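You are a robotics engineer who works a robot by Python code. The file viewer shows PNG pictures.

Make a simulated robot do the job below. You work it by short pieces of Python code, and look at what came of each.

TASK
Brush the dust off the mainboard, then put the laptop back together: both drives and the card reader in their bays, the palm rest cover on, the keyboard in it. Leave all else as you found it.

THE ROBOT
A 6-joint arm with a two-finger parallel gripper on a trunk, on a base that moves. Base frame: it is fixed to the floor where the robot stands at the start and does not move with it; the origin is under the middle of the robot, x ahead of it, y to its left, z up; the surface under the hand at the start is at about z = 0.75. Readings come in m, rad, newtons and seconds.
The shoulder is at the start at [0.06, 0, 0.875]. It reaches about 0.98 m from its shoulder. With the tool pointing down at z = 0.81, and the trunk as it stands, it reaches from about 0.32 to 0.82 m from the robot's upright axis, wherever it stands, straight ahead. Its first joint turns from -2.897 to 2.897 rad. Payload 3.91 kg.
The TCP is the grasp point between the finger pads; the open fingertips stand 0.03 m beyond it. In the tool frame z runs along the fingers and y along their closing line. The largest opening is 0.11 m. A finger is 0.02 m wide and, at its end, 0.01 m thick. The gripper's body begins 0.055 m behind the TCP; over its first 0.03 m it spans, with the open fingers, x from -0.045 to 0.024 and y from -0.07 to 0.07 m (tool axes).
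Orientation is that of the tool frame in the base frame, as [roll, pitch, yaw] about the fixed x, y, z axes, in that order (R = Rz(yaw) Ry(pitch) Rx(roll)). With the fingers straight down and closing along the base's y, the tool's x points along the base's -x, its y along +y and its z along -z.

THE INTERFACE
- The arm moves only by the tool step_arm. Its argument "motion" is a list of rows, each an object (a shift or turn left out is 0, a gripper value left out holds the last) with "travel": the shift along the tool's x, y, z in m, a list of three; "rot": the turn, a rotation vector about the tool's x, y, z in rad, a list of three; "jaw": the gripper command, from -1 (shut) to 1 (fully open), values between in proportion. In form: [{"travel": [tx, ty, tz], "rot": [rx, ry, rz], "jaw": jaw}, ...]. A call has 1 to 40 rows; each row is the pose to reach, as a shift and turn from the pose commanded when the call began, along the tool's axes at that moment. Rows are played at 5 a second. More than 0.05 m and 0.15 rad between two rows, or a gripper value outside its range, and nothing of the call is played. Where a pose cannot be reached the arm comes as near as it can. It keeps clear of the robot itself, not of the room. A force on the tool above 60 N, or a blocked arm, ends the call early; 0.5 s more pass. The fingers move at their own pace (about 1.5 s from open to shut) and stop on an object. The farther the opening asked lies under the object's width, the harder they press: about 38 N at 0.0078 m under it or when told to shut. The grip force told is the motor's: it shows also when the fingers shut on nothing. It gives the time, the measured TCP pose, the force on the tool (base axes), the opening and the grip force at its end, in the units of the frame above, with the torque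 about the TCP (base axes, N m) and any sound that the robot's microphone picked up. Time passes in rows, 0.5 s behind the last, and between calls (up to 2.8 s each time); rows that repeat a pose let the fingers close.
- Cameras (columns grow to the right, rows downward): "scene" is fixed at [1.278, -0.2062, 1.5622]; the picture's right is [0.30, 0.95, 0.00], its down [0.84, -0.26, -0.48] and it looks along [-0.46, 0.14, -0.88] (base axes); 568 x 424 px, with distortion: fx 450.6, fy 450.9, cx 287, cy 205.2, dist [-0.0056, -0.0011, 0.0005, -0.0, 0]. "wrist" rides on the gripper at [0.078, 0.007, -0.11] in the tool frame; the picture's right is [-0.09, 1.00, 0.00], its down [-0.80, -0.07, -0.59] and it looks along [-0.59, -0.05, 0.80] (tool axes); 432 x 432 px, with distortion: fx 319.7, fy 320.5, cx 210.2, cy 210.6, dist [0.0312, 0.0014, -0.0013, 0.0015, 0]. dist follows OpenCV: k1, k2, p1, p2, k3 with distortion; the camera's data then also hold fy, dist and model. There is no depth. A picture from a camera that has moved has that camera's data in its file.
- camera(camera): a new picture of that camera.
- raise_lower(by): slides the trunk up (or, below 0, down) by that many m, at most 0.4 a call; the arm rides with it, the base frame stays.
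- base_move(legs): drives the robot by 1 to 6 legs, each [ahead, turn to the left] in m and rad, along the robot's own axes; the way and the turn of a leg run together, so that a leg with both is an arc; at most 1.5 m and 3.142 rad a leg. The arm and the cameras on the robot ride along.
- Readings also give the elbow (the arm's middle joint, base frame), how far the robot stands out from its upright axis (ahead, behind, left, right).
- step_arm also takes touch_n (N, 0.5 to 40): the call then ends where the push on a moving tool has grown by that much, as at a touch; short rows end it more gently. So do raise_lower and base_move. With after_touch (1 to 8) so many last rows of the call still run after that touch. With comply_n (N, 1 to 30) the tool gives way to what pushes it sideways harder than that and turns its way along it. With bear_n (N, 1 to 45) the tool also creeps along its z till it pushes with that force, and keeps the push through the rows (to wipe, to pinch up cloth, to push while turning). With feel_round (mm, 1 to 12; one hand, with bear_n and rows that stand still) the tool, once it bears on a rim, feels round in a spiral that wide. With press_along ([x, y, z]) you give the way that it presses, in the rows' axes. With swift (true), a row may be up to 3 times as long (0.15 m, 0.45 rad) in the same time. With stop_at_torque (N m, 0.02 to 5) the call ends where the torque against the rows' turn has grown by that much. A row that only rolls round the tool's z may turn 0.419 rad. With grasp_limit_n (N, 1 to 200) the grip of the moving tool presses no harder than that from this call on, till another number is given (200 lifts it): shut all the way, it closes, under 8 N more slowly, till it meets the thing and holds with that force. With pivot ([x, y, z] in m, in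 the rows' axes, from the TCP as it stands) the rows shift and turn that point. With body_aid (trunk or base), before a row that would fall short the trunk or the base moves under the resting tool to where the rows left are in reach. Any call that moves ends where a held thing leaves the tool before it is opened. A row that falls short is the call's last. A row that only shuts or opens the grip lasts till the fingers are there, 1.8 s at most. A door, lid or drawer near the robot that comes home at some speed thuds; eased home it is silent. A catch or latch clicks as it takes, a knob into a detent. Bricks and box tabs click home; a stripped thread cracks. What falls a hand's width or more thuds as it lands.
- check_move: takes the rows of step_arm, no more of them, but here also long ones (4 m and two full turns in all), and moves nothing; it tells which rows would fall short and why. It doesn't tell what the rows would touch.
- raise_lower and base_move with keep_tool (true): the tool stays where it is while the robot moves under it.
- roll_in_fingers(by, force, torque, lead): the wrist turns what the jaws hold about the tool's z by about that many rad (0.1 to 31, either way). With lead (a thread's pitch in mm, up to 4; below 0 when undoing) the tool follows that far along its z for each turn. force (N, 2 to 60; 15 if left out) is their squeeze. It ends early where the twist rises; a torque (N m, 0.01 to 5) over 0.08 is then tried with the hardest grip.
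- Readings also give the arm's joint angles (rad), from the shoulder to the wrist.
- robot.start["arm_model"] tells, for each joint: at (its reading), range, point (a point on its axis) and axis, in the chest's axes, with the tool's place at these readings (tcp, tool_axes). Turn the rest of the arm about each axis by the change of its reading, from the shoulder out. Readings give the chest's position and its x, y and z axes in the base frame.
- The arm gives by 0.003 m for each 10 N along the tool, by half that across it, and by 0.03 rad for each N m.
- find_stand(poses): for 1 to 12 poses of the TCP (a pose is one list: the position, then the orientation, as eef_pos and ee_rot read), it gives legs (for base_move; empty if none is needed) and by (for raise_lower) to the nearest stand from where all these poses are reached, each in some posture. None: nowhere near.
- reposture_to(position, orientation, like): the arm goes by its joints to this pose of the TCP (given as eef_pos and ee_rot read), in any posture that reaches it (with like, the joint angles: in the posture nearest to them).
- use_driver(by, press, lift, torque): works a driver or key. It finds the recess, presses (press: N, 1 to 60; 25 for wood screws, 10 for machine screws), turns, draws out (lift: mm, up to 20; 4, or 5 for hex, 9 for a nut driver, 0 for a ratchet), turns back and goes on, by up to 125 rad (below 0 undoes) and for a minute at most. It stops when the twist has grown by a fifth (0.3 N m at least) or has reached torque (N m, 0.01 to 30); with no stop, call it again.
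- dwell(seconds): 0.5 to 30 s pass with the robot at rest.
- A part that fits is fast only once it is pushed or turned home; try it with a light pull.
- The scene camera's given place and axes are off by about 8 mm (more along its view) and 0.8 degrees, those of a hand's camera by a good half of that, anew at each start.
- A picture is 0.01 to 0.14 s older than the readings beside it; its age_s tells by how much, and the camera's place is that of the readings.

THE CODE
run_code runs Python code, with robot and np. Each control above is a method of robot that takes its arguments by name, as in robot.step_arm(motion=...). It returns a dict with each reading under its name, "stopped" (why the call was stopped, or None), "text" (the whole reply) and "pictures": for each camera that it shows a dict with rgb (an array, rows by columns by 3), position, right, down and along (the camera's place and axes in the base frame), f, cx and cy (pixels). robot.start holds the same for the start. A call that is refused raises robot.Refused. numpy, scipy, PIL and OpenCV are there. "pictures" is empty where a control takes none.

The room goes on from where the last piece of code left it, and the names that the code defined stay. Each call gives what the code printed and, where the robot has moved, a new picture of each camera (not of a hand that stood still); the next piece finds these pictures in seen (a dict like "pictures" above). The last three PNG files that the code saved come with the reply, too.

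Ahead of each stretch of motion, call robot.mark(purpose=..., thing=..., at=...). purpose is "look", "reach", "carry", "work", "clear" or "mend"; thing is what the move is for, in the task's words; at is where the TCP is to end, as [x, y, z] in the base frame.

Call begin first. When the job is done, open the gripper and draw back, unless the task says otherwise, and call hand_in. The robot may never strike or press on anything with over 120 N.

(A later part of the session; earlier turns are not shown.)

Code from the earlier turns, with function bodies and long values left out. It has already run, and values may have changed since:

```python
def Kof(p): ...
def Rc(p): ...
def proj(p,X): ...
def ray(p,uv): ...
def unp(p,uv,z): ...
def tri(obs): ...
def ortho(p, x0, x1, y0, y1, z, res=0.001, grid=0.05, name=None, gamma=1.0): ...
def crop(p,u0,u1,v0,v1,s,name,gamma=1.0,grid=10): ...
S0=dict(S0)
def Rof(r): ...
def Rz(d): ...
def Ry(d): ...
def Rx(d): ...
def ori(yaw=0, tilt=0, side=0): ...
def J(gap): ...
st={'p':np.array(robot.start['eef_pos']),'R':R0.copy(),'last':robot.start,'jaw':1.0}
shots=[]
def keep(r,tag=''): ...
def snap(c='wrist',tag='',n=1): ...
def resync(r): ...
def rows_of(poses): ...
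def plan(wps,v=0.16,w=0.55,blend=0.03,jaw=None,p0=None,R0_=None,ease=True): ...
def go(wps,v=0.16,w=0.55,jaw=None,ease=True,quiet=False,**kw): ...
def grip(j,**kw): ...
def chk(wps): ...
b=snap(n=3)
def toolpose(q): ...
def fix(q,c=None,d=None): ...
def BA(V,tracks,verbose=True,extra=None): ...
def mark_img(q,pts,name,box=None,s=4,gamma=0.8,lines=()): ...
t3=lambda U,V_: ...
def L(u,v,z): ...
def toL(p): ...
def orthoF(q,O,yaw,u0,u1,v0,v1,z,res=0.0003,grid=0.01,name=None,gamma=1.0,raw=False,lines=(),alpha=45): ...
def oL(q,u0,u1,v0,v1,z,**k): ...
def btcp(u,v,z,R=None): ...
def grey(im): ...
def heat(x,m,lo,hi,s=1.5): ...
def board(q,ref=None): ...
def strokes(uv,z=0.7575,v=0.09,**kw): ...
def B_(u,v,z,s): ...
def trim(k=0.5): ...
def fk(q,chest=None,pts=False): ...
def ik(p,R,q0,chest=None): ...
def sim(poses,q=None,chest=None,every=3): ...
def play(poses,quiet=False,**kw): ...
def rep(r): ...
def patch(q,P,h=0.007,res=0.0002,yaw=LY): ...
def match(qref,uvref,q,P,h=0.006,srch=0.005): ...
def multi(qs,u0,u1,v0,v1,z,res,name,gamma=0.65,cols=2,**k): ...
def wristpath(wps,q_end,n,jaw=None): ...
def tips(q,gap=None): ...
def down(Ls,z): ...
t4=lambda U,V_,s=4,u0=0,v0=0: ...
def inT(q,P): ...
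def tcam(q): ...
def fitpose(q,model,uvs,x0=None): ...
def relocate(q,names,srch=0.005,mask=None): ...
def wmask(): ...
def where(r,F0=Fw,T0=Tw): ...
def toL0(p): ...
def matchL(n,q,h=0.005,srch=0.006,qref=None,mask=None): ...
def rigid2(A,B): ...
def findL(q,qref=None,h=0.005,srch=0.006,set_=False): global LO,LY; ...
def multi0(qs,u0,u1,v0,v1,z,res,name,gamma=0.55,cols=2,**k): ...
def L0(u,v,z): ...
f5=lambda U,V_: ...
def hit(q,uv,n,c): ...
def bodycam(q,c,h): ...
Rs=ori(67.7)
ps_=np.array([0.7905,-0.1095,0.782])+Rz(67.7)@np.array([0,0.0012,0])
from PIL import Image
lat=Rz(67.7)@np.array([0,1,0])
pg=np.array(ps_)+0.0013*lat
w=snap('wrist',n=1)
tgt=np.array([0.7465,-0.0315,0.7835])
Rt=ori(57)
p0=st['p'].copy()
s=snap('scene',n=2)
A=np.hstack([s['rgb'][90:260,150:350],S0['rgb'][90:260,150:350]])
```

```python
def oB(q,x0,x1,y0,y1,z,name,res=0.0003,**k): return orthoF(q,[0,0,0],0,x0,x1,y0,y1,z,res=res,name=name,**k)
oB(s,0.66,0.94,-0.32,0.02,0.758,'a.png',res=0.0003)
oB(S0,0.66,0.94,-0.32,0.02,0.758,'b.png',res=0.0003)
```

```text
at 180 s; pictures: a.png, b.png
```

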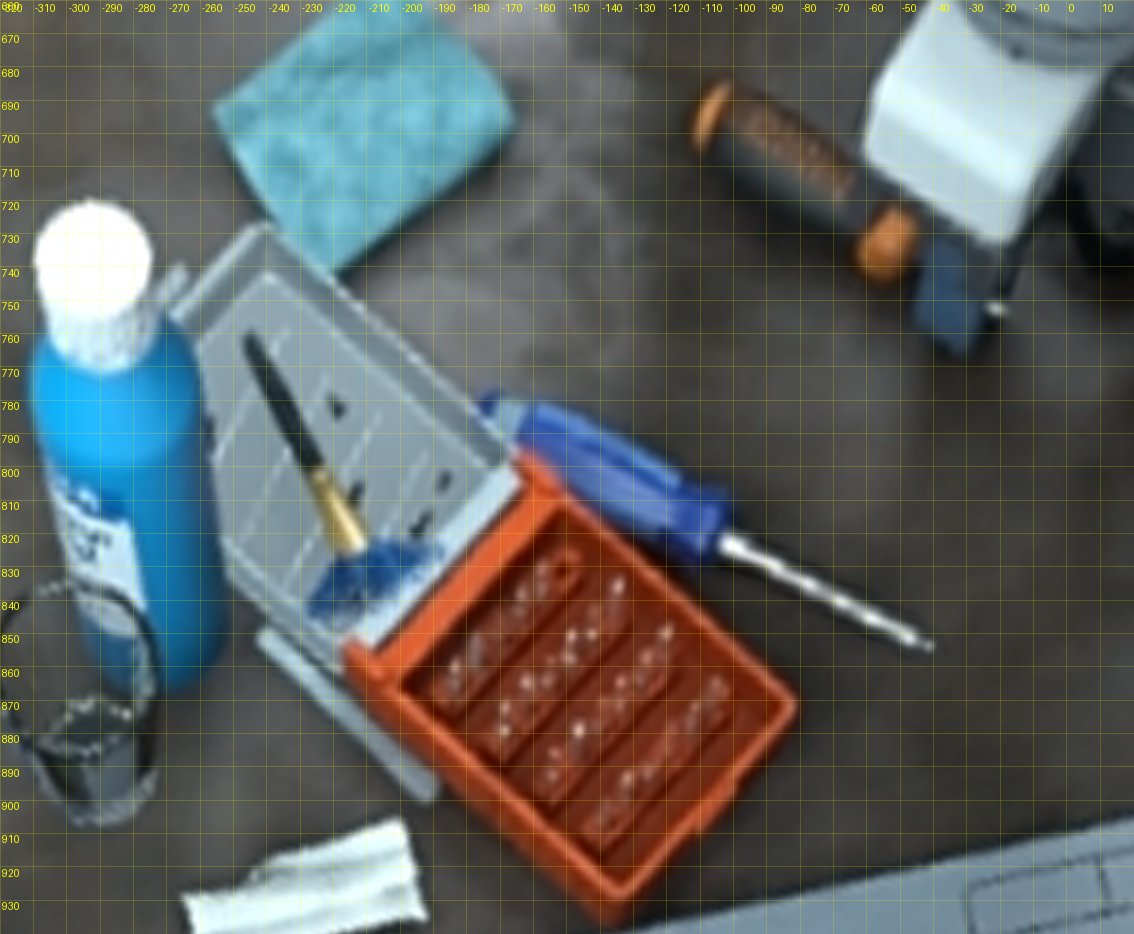

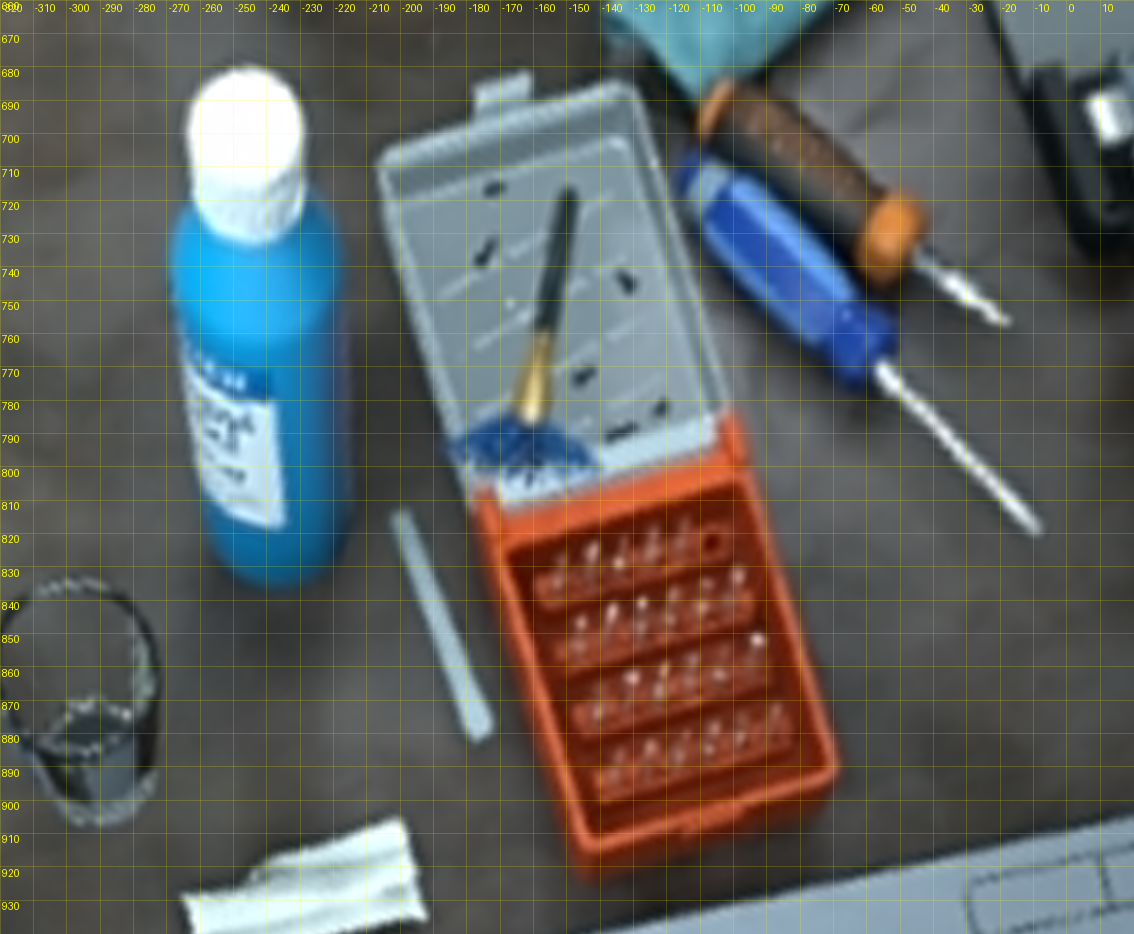

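```python
p0=st['p'].copy()
robot.mark(purpose='clear',thing='orange screwdriver',at=[float(p0[0]),float(p0[1]),0.81])
r=grip(J(0.018))
Rb=ori(62.5); pb=np.array([0.8275,-0.093,0.7818])
robot.mark(purpose='mend',thing='blue screwdriver',at=[float(x) for x in pb])
r=go([(p0+[0,0,0.028],st['R'],0.08),(pb+[0,0,0.03],Rb,0.13),(pb+[0,0,0.018],Rb,0.06)])
w=snap('wrist',n=2)
dz=np.array([0,0,-0.018])
mark_img(w,[],'w.png',box=(110,330,60,260),s=4,lines=[[x+dz for x in t] for t in tips(w)])
orthoF(w,pb,62.5,-0.09,0.07,-0.05,0.05,0.757,res=0.00017,name='a.png')
```

```text
resid mm [-0.3 -0.8  0.3]
t 180.5 pos [0.7469, -0.0301, 0.7834] rot [-3.139, 0.002, -2.152] F [0.5, 0.0, -0.4] T [0.01, 0.01, -0.01] gap 0.018 grip 0.2 stop 
    ['mean force: [-0.12, 0.03, -0.11]']
resid mm [-0.1  0.5 -0.8]
t 182.8 pos [0.8276, -0.0935, 0.8006] rot [3.139, 0.004, -2.05] F [0.4, -0.1, 0.0] T [0.03, -0.01, -0.01] gap 0.018 grip 0.1 stop
at 183 s; pictures: scene, wrist, w.png, a.png
```

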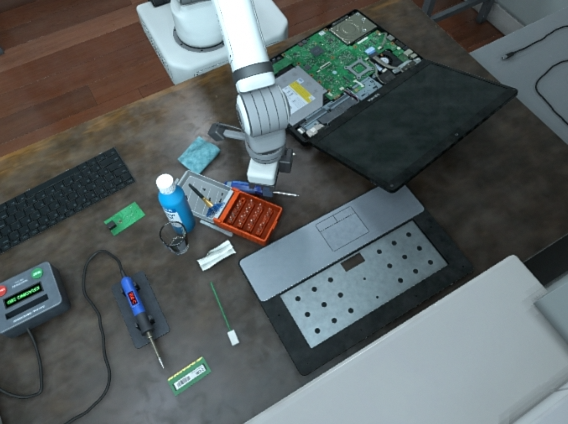

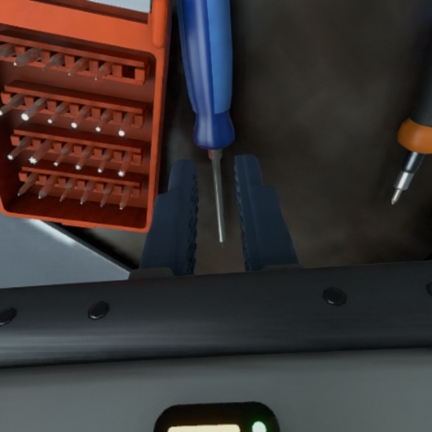

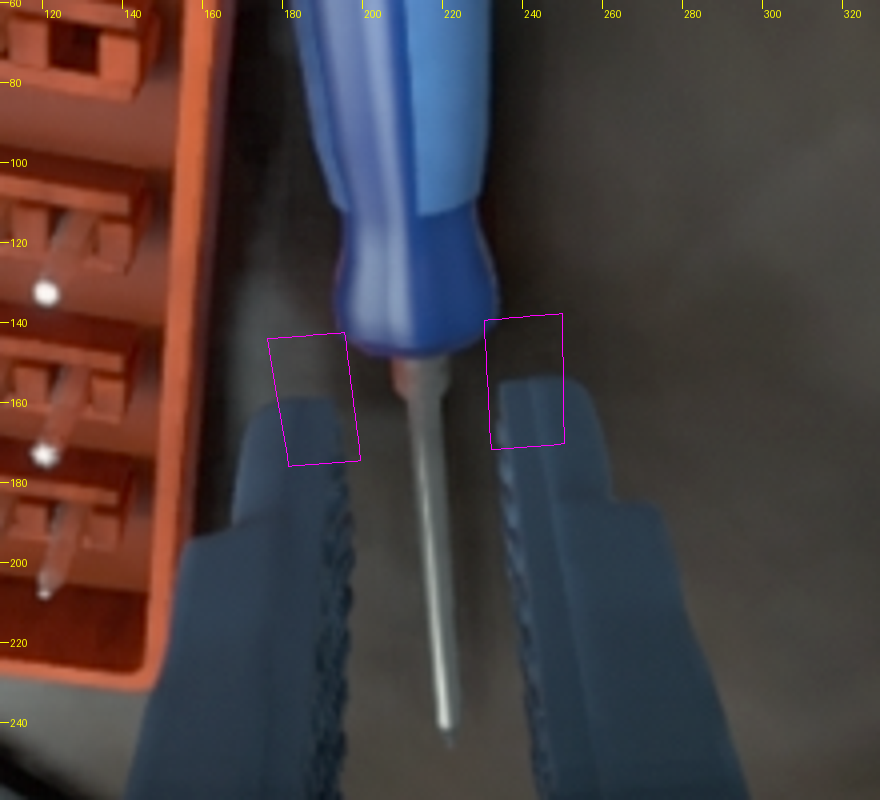

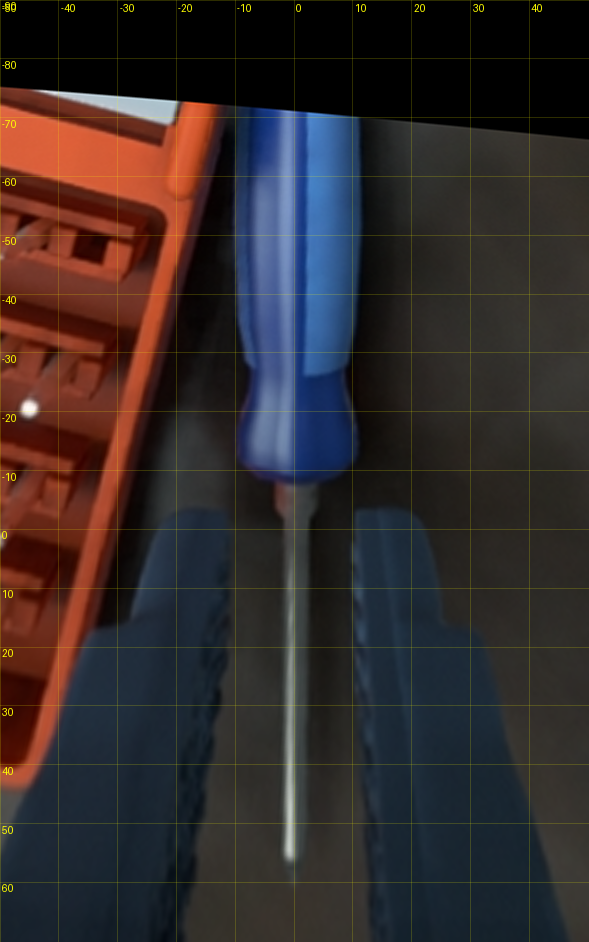

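```python
ax=Rz(62.5)@np.array([1,0,0]); lat=Rz(62.5)@np.array([0,1,0])
pg=pb+0.0035*ax
r=go([(pg+[0,0,0.008],Rb,0.05),(pg,Rb,0.025)],touch_n=4)
if not r['stopped']:
    r=grip(-1)
    print(r['finger_gap'])
    if r['finger_gap']>0.0015:
        Rt=ori(46); tgt=np.array([0.782,-0.0485,0.783])
        robot.mark(purpose='mend',thing='blue screwdriver',at=[float(x) for x in tgt])
        p0=st['p'].copy()
        r=go([(p0+0.012*lat+[0,0,0.004],Rb,0.05),(tgt+[0,0,0.003],Rt,0.07),(tgt,Rt,0.03)],w=0.35)
s=snap('scene',n=2)
oB(s,0.60,0.94,-0.32,0.02,0.758,'a.png',res=0.00035)
```

```text
resid mm [-0.2  0.2 -0.7]
t 184.1 pos [0.8293, -0.0901, 0.7825] rot [3.139, 0.004, -2.05] F [-0.9, 0.0, 0.3] T [0.0, 0.0, 0.02] gap 0.018 grip 0.0 stop 
resid mm [ 0.2  2.1 -1.5]
t 184.9 pos [0.829, -0.0921, 0.7836] rot [3.138, 0.002, -2.05] F [-1.6, -0.1, 0.2] T [0.01, 0.04, -0.02] gap 0.0027 grip 37.8 stop 
    ['mean force: [-0.22, 0.25, 0.07]']
0.0027
resid mm [-0.5  0.6  0.3]
t 186.9 pos [0.7825, -0.0491, 0.7827] rot [-3.136, 0.0, -2.338] F [-0.2, -0.3, 0.4] T [-0.06, -0.01, 0.0] gap 0.0027 grip 38.1 stop
at 187 s; pictures: scene, wrist, a.png
```

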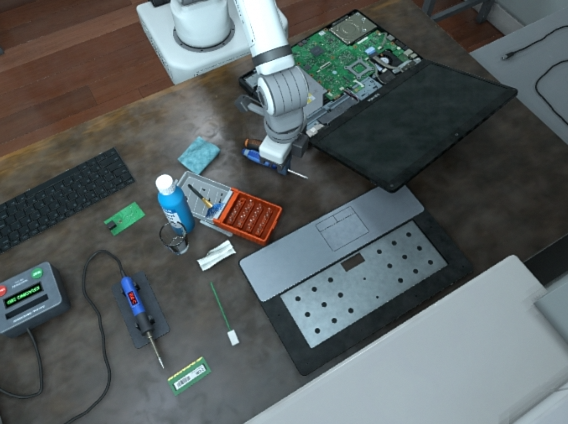

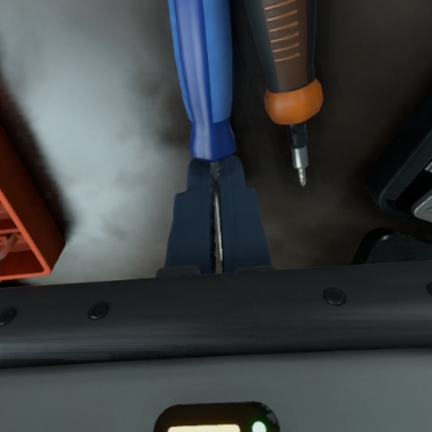

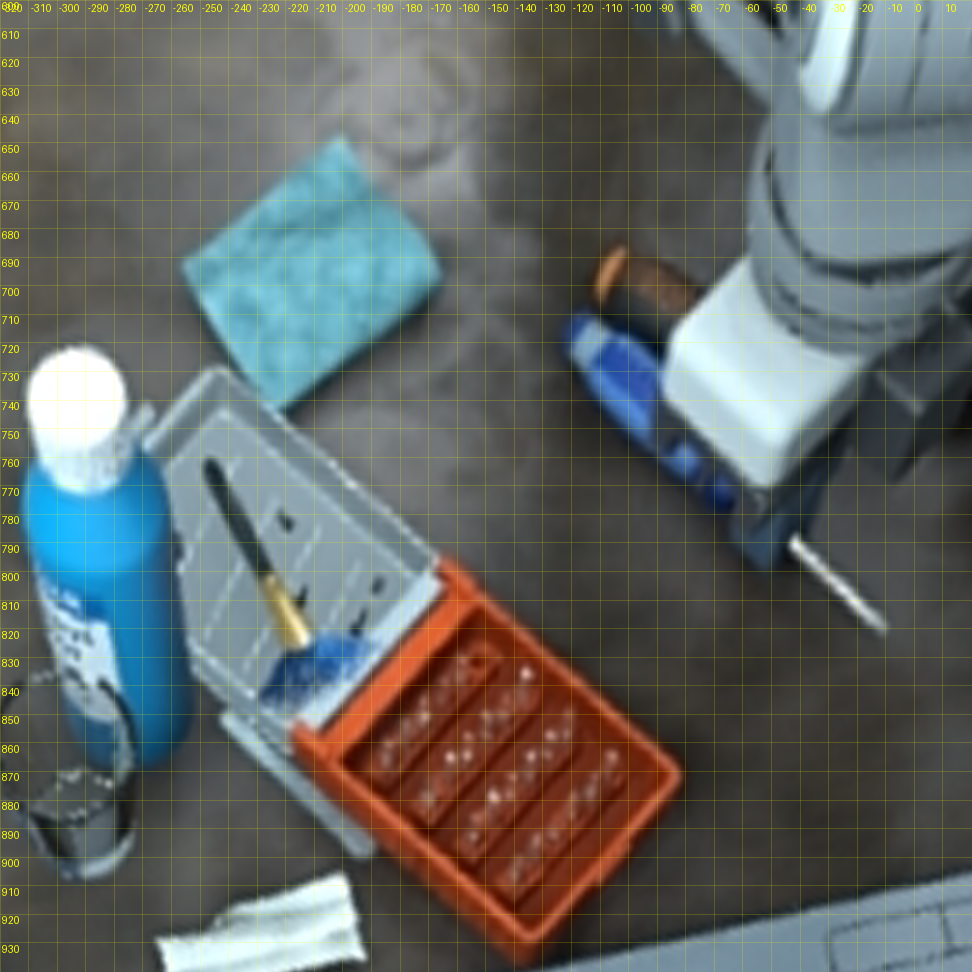

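```python
I1=oB(s,0.57,0.77,-0.28,-0.02,0.758,None,res=0.0003)
I2=oB(S0,0.57,0.77,-0.28,-0.02,0.758,None,res=0.0003)
Image.fromarray(np.hstack([np.array(I1),np.array(I2)])).save('a.png')
Image.fromarray(b['rgb']).resize((864,864),Image.LANCZOS).save('b.png')
# other wrist shots that show the cloth
for i,q in enumerate(shots):
    if q['rgb'].shape[1]==432:
        uv=proj(fix(q),np.array([0.70,-0.215,0.755])); uv0=proj(fix(q),np.array([0.645,-0.095,0.755]))
        f=lambda u:(30<u[0]<400 and 20<u[1]<260)
        if f(uv) or f(uv0): print(i,np.round(q['position'],3),np.round(uv),np.round(uv0),q.get('tag'),q.get('t'))
```

```text
1 [ 0.411 -0.147  1.01 ] [177. 285.] [281. 244.] start None
2 [ 0.522 -0.129  1.004] [155. 218.] [277. 147.]  None
3 [ 0.624 -0.124  0.979] [116. 138.] [272.   4.]  None
5 [ 0.607 -0.126  0.861] [48. 74.] [ 409. -297.]  None
7 [0.497 0.003 1.053] [-20. 235.] [ 97. 207.]  None
40 [ 0.657 -0.14   0.925] [-10000. -10000.] [215.  89.]  None
43 [ 0.659 -0.137  0.901] [-10000. -10000.] [219.  99.]  None
44 [ 0.655 -0.127  0.928] [-10000. -10000.] [216.  58.]  None
51 [ 0.67  -0.142  0.897] [-10000. -10000.] [238. 120.]  None
52 [ 0.66  -0.119  0.896] [-10000. -10000.] [234.  61.]  None
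78 [ 0.698 -0.183  0.993] [179. -92.] [353.  55.]  None
79 [ 0.703 -0.17   0.992] [ 172. -134.] [352.  35.]  None
at 187 s; pictures: a.png, b.png
```

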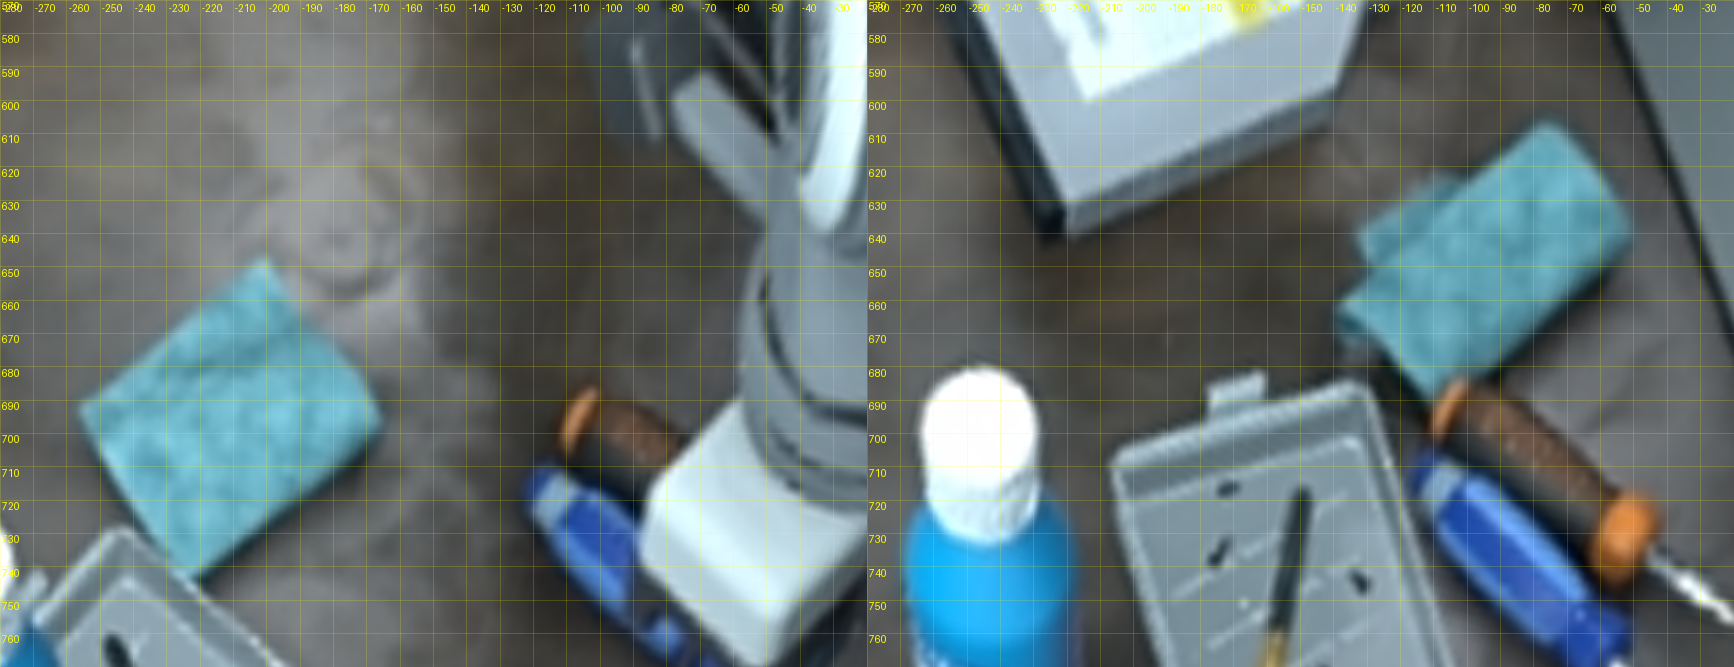

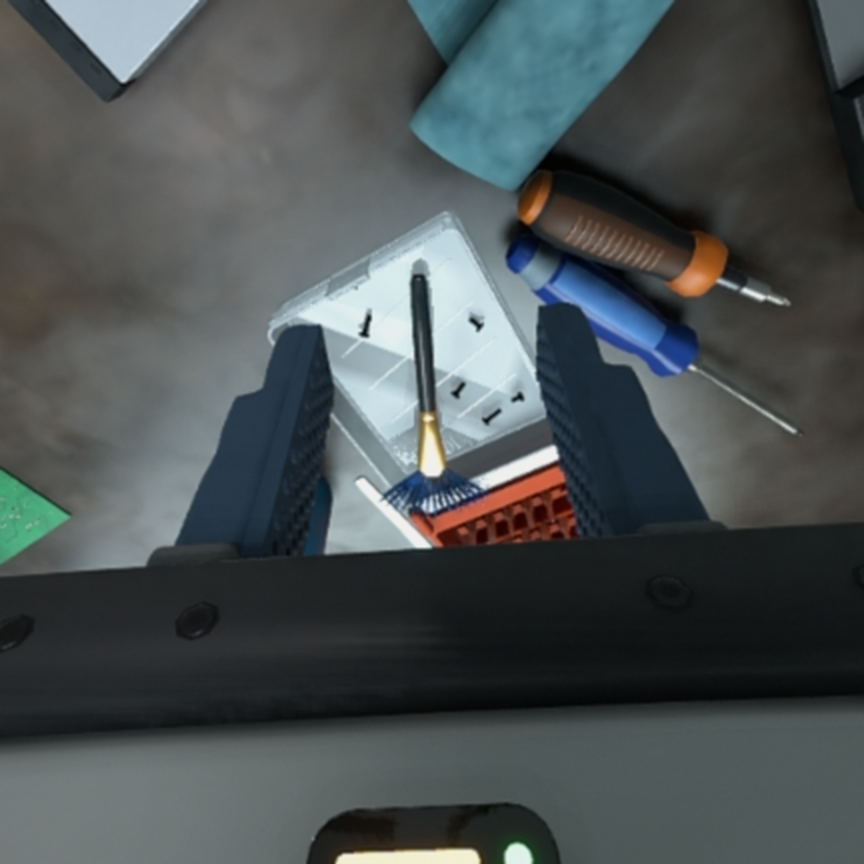

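```python
p0=st['p'].copy()
robot.mark(purpose='clear',thing='blue screwdriver',at=[float(p0[0]),float(p0[1]),0.82])
r=grip(J(0.012),quiet=True)
Rc_=ori(-49); pc_=np.array([0.694,-0.210,0.781])
robot.mark(purpose='mend',thing='cloth',at=[float(x) for x in pc_])
P=plan([(p0+[0,0,0.04],st['R'],0.1),(pc_+[0,0,0.055],Rc_,0.16),(pc_+[0,0,0.033],Rc_,0.08)],w=0.65)
P=[(p,R,(J(0.012) if i<4 else J(0.082))) for i,(p,R,_) in enumerate(P)]
r=play(P)
w=snap('wrist',n=2)
dz=np.array([0,0,-0.033])
mark_img(w,[],'w.png',box=(0,432,0,300),s=3,lines=[[x+dz for x in t] for t in tips(w)])
orthoF(w,pc_,-49,-0.07,0.08,-0.07,0.07,0.753,res=0.00017,name='a.png')
```

```text
resid mm [ 0.4 -0.3  0.4]
t 191.8 pos [0.6936, -0.2097, 0.8136] rot [3.139, -0.005, 2.288] F [0.0, 0.6, -0.7] T [-0.01, 0.01, -0.01] gap 0.0815 grip 0.1 stop
at 192 s; pictures: scene, wrist, w.png, a.png
```

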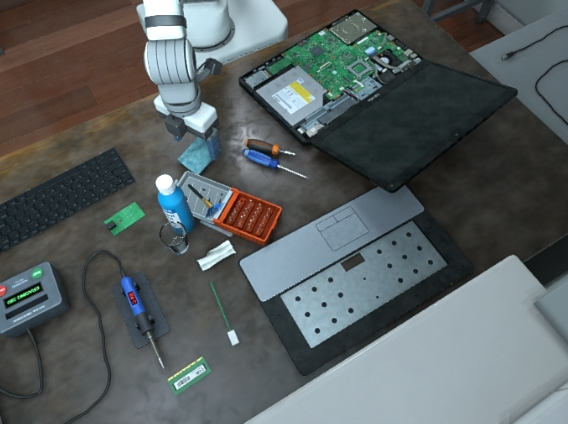

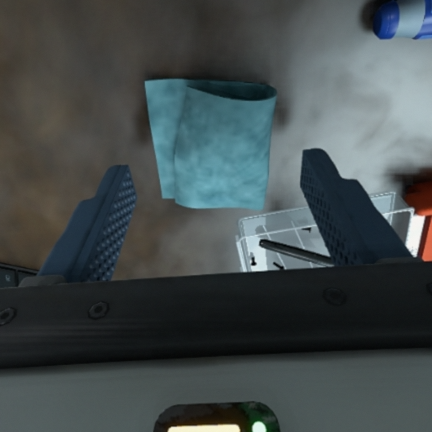

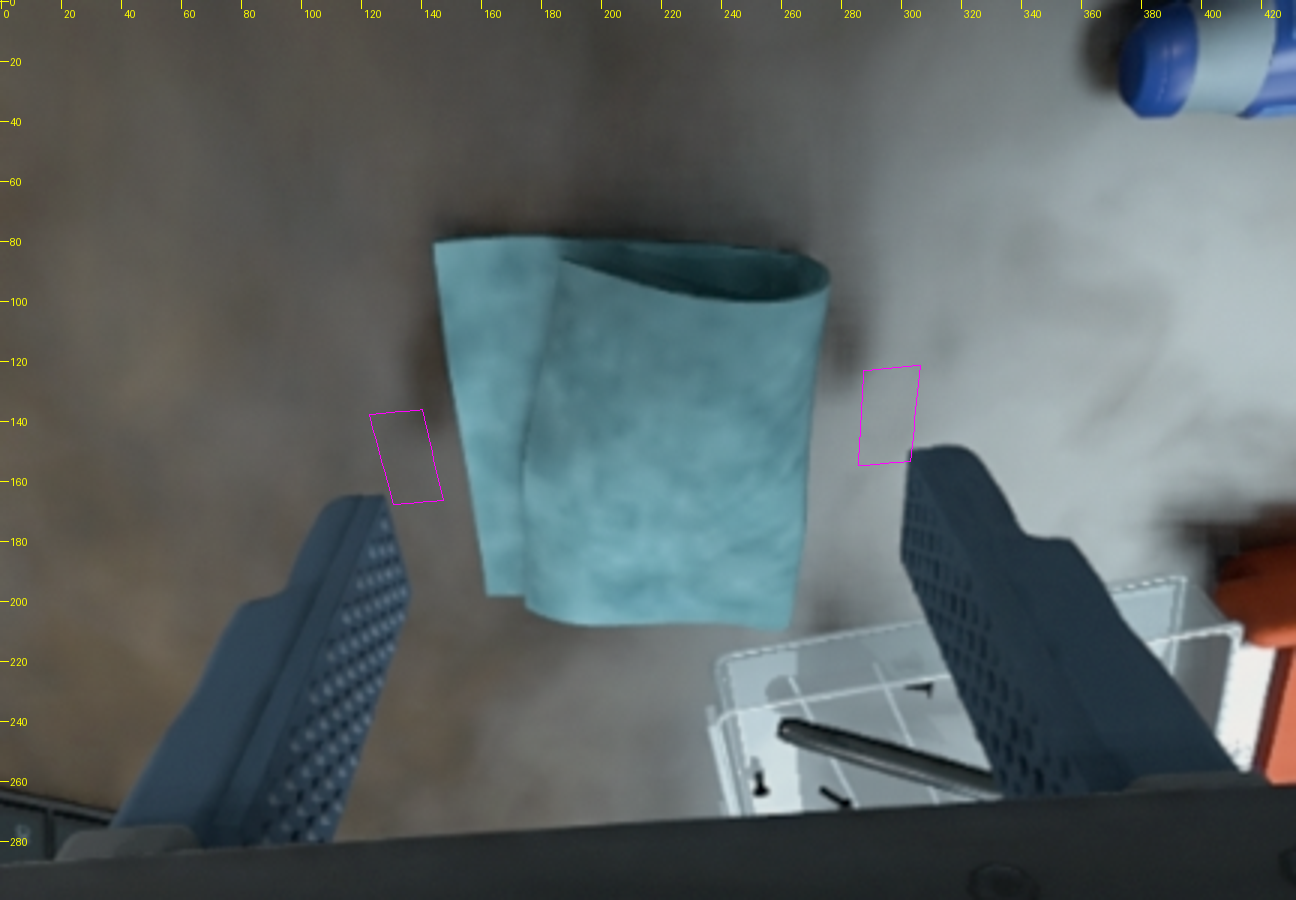

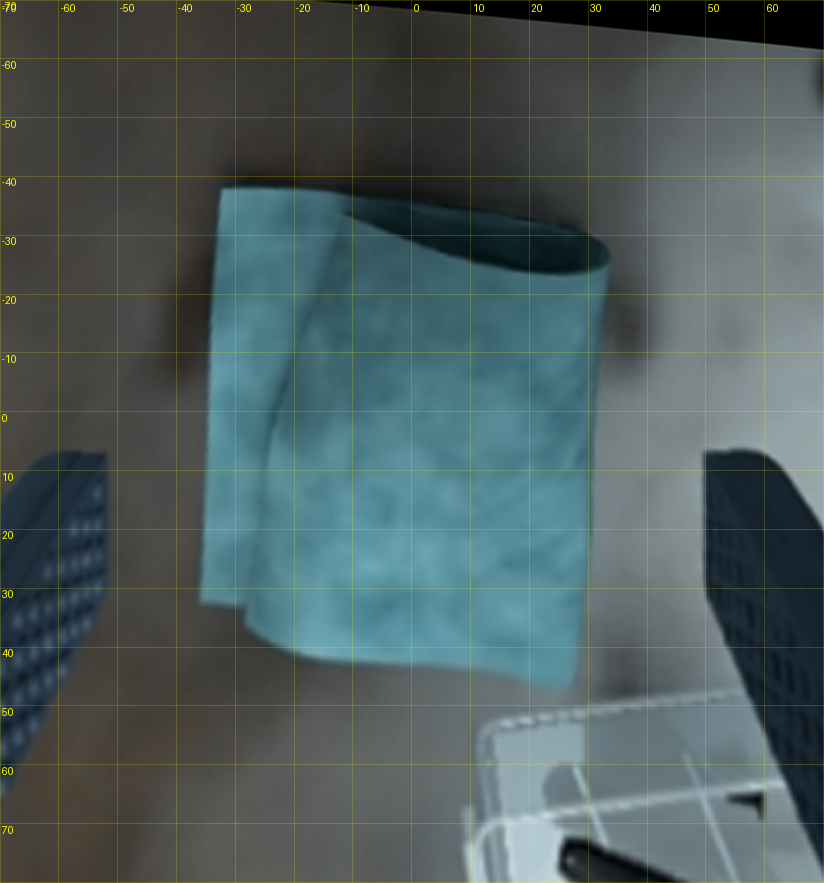

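```python
def Cf(u,l,z): return np.array([0.694,-0.210,0])+Rz(-49)@np.array([u,l,0])+[0,0,z]
P=plan([(Cf(-0.012,0.005,0.803),Rc_,0.03)],jaw=J(0.058))
r=play(P,quiet=True)
r=go([(Cf(-0.012,0.005,0.785),Rc_,0.03),(Cf(-0.012,0.005,0.776),Rc_,0.008)],touch_n=3,ease=False)
w1=snap('wrist',n=1)
if r['stopped']:
    z=st['p'][2]
    r=go([(Cf(-0.037,0.008,z),Rc_,0.03)],bear_n=2.5)
w2=snap('wrist',n=1)
Image.fromarray(np.hstack([w1['rgb'][:300],w2['rgb'][:300]])).resize((1728,600),Image.BICUBIC).save('w.png')
```

```text
t 195.4 pos [0.6907, -0.1955, 0.7808] rot [-3.134, 0.003, 2.279] F [-0.1, 0.4, 0.3] T [-0.02, 0.05, -0.04] gap 0.0575 grip 0.0 stop stopped in row 8: the force on the tool changed by as much a
t 196.9 pos [0.6758, -0.1775, 0.7816] rot [3.139, 0.005, 2.287] F [0.3, -1.3, 0.9] T [-0.03, 0.01, 0.01] gap 0.0575 grip 0.8 stop
at 197 s; pictures: scene, wrist, w.png
```

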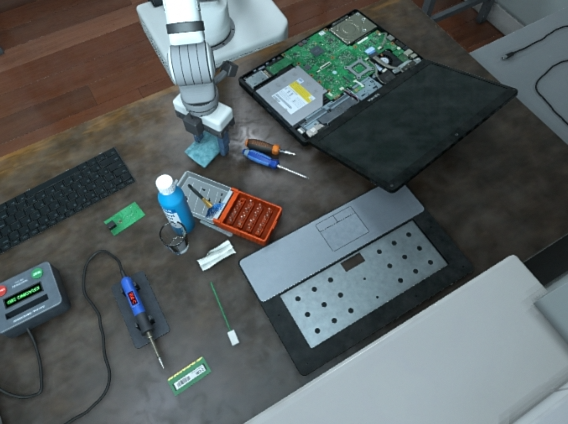

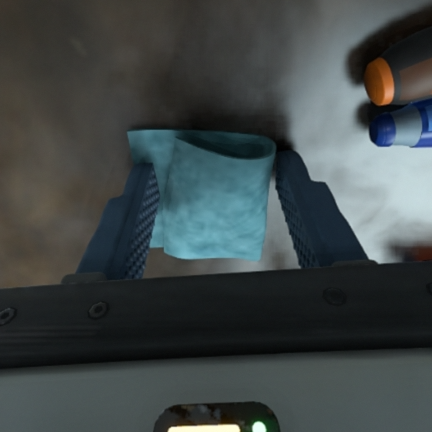

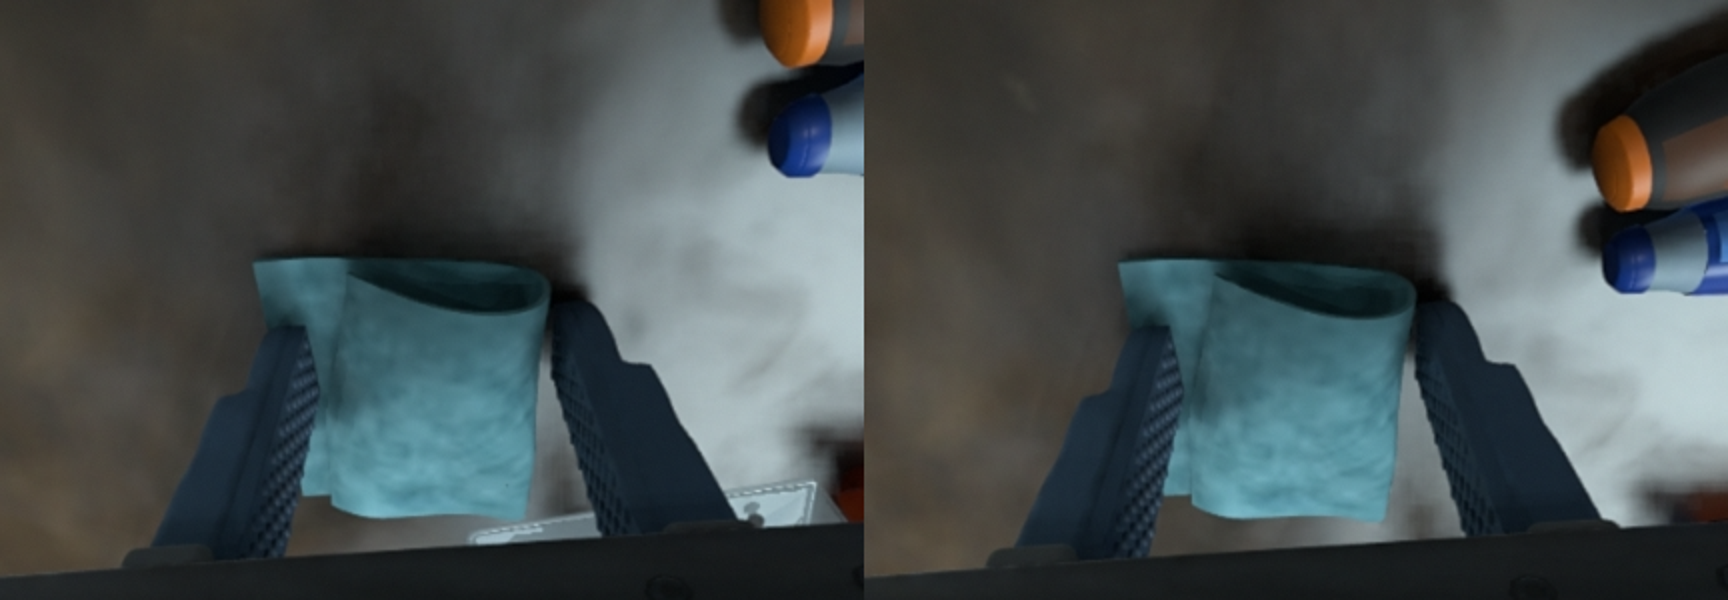

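```python
z=st['p'][2]
tgt=Cf(-0.133,0.036,z)
robot.mark(purpose='mend',thing='cloth',at=[float(x) for x in tgt])
r=go([(Cf(-0.105,0.016,z),Rc_,0.05),(tgt,Rc_,0.04)],bear_n=2.5)
s=snap('scene',n=2)
oB(s,0.57,0.94,-0.32,0.02,0.758,'a.png',res=0.00035)
```

```text
t 200.2 pos [0.6319, -0.0862, 0.7811] rot [3.138, -0.004, 2.291] F [0.2, 0.1, 2.2] T [-0.04, 0.02, 0.03] gap 0.0575 grip 0.3 stop
at 200 s; pictures: scene, wrist, a.png
```

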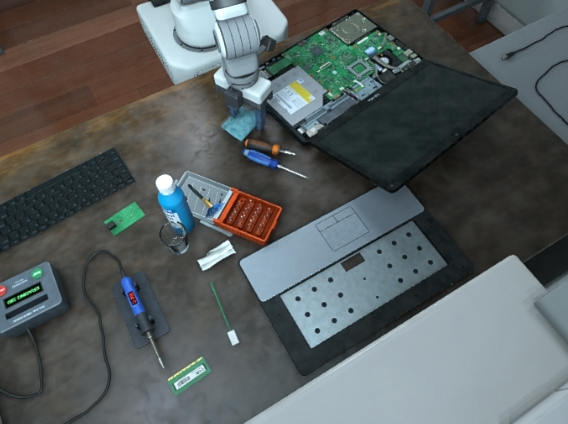

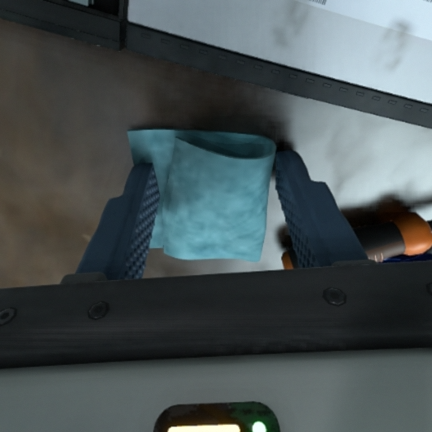

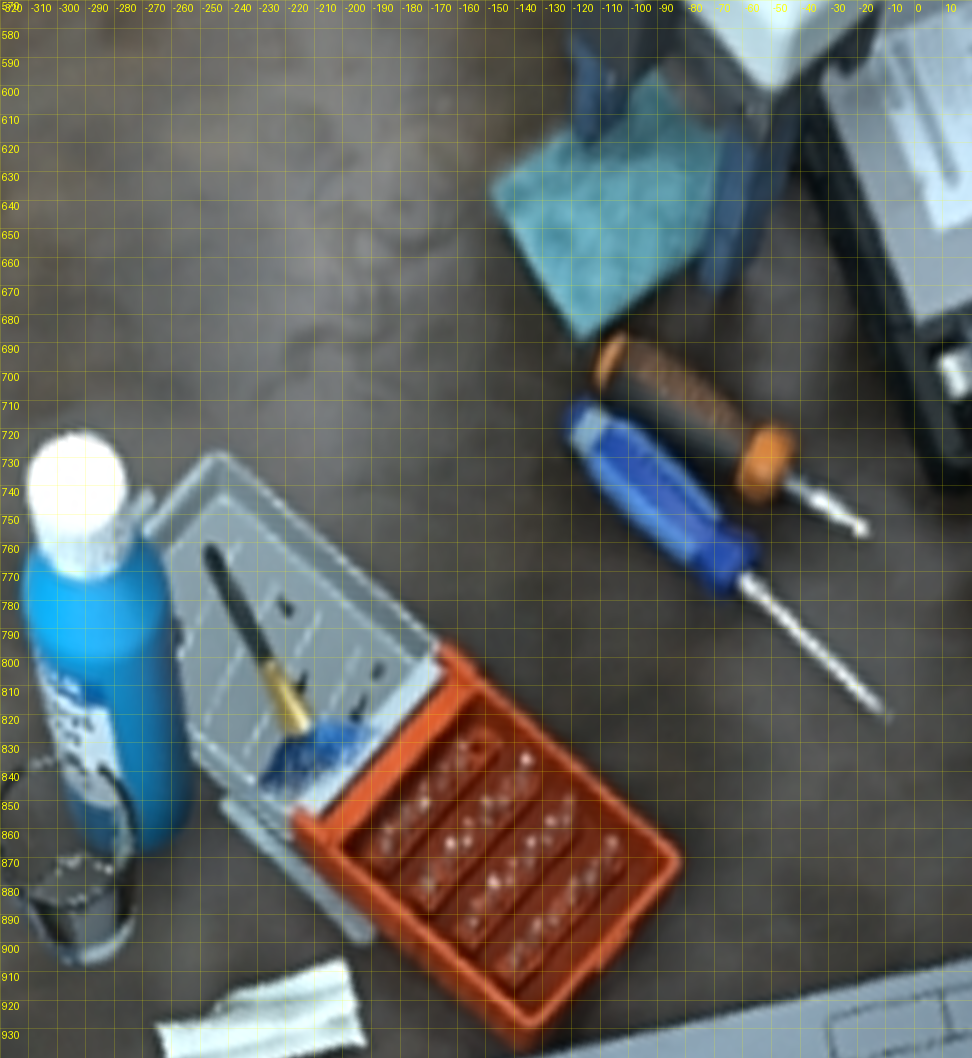

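```python
I1=oB(s,0.67,0.96,-0.29,-0.05,0.773,None,res=0.0003)
I2=oB(S0,0.67,0.96,-0.29,-0.05,0.773,None,res=0.0003)
Image.fromarray(np.hstack([np.array(I1),np.array(I2)])).save('a.png')
```

```text
at 200 s; pictures: a.png
```

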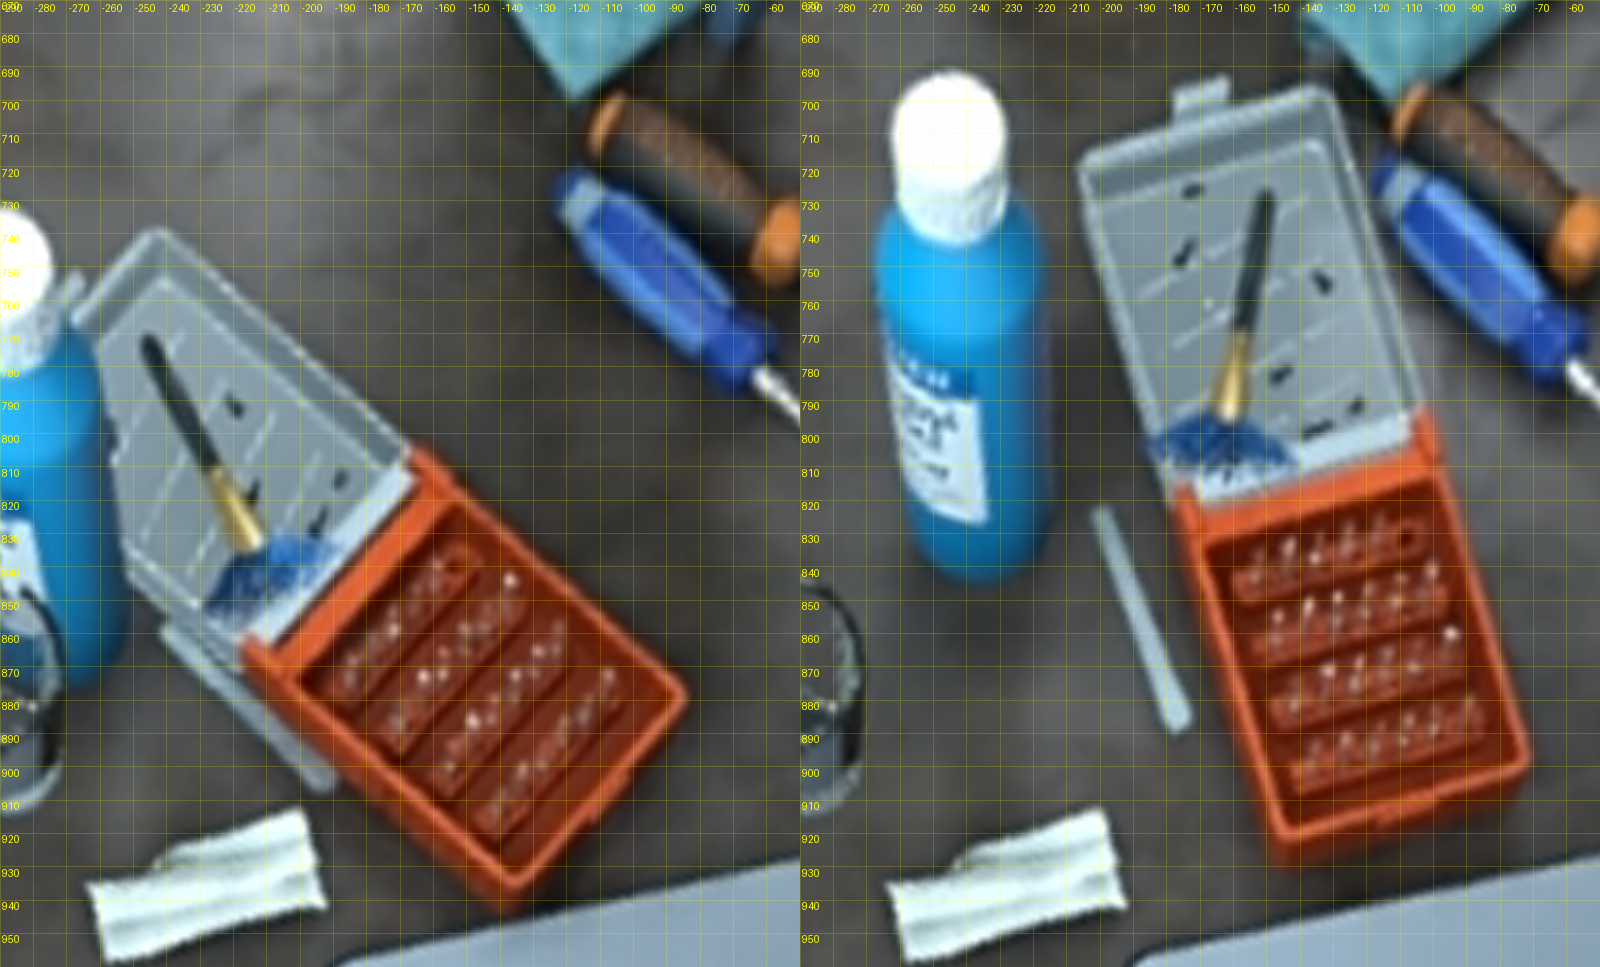

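```python
An=np.array([(0.8791,-0.0824),(0.9379,-0.1355),(0.8026,-0.1634),(0.8644,-0.218),(0.7366,-0.2426)])
Ao=np.array([(0.9001,-0.0704),(0.9235,-0.1454),(0.7924,-0.1004),(0.8161,-0.179),(0.6946,-0.1316)])
Ob,yb,e=rigid2(An,Ao);print(Ob,yb,e)
gb=np.array([0.870,-0.151,0.7905]);Rbx=ori(46.3)
print('target',Rz(yb)@gb+[Ob[0],Ob[1],0])
p0=st['p'].copy()
robot.mark(purpose='mend',thing='bit box',at=[float(x) for x in gb])
wps=[(p0+[0,0,0.045],Rc_,0.1),(np.array([0.78,-0.125,0.845]),ori(20),0.16),(gb+[0,0,0.045],Rbx,0.14),(gb+[0,0,0.025],Rbx,0.07)]
P=plan(wps,w=0.65)
P=[(p,R,(J(0.058) if i<4 else J(0.094))) for i,(p,R,_) in enumerate(P)]
print(sim(P) if 0 else len(P))
chk(wps)
# clearance of the camera from the bottle along the way
print(min(np.linalg.norm((p+R@np.array([0.09,0.007,-0.11]))[:2]-[0.84,-0.27]) for p,R,_ in P))
```

```text
[0.19357849 0.45924909 0.        ] -31.49909808981564 [7.50021331e-05 1.37550508e-03 9.89726006e-04 9.53059207e-04
 9.11466060e-04]
target [ 0.85648733 -0.12406289  0.7905    ]
19
every row is in reach
0.06957472680775717
at 200 s; pictures: scene, wrist
```

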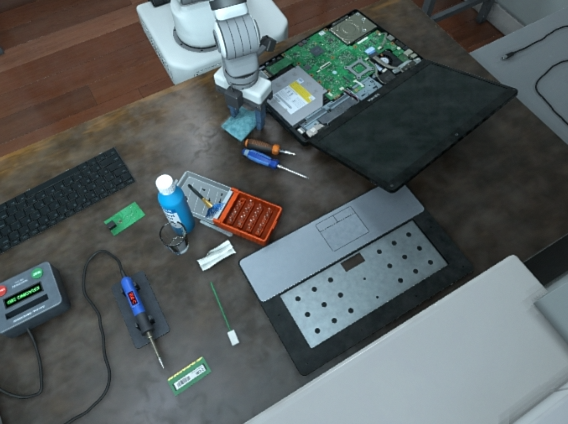

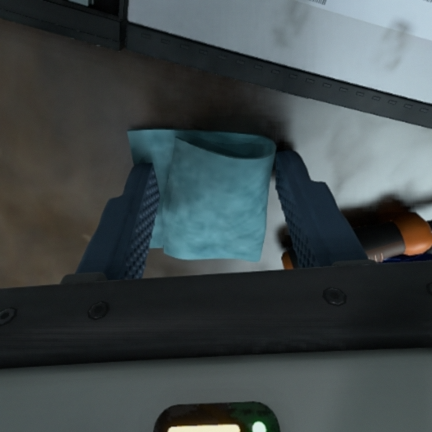

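```python
r=play(P)
w=snap('wrist',n=2)
dz=np.array([0,0,-0.025])
mark_img(w,[],'w.png',box=(0,432,0,300),s=3,lines=[[x+dz for x in t] for t in tips(w)])
orthoF(w,gb,46.3,-0.08,0.07,-0.08,0.08,0.773,res=0.00017,name='a.png')
```

```text
resid mm [-1.5  1.   0.2]
t 204.3 pos [0.8715, -0.152, 0.8153] rot [3.14, -0.003, -2.332] F [0.7, 1.3, 1.2] T [0.01, 0.0, 0.01] gap 0.0947 grip 0.1 stop
at 204 s; pictures: scene, wrist, w.png, a.png
```

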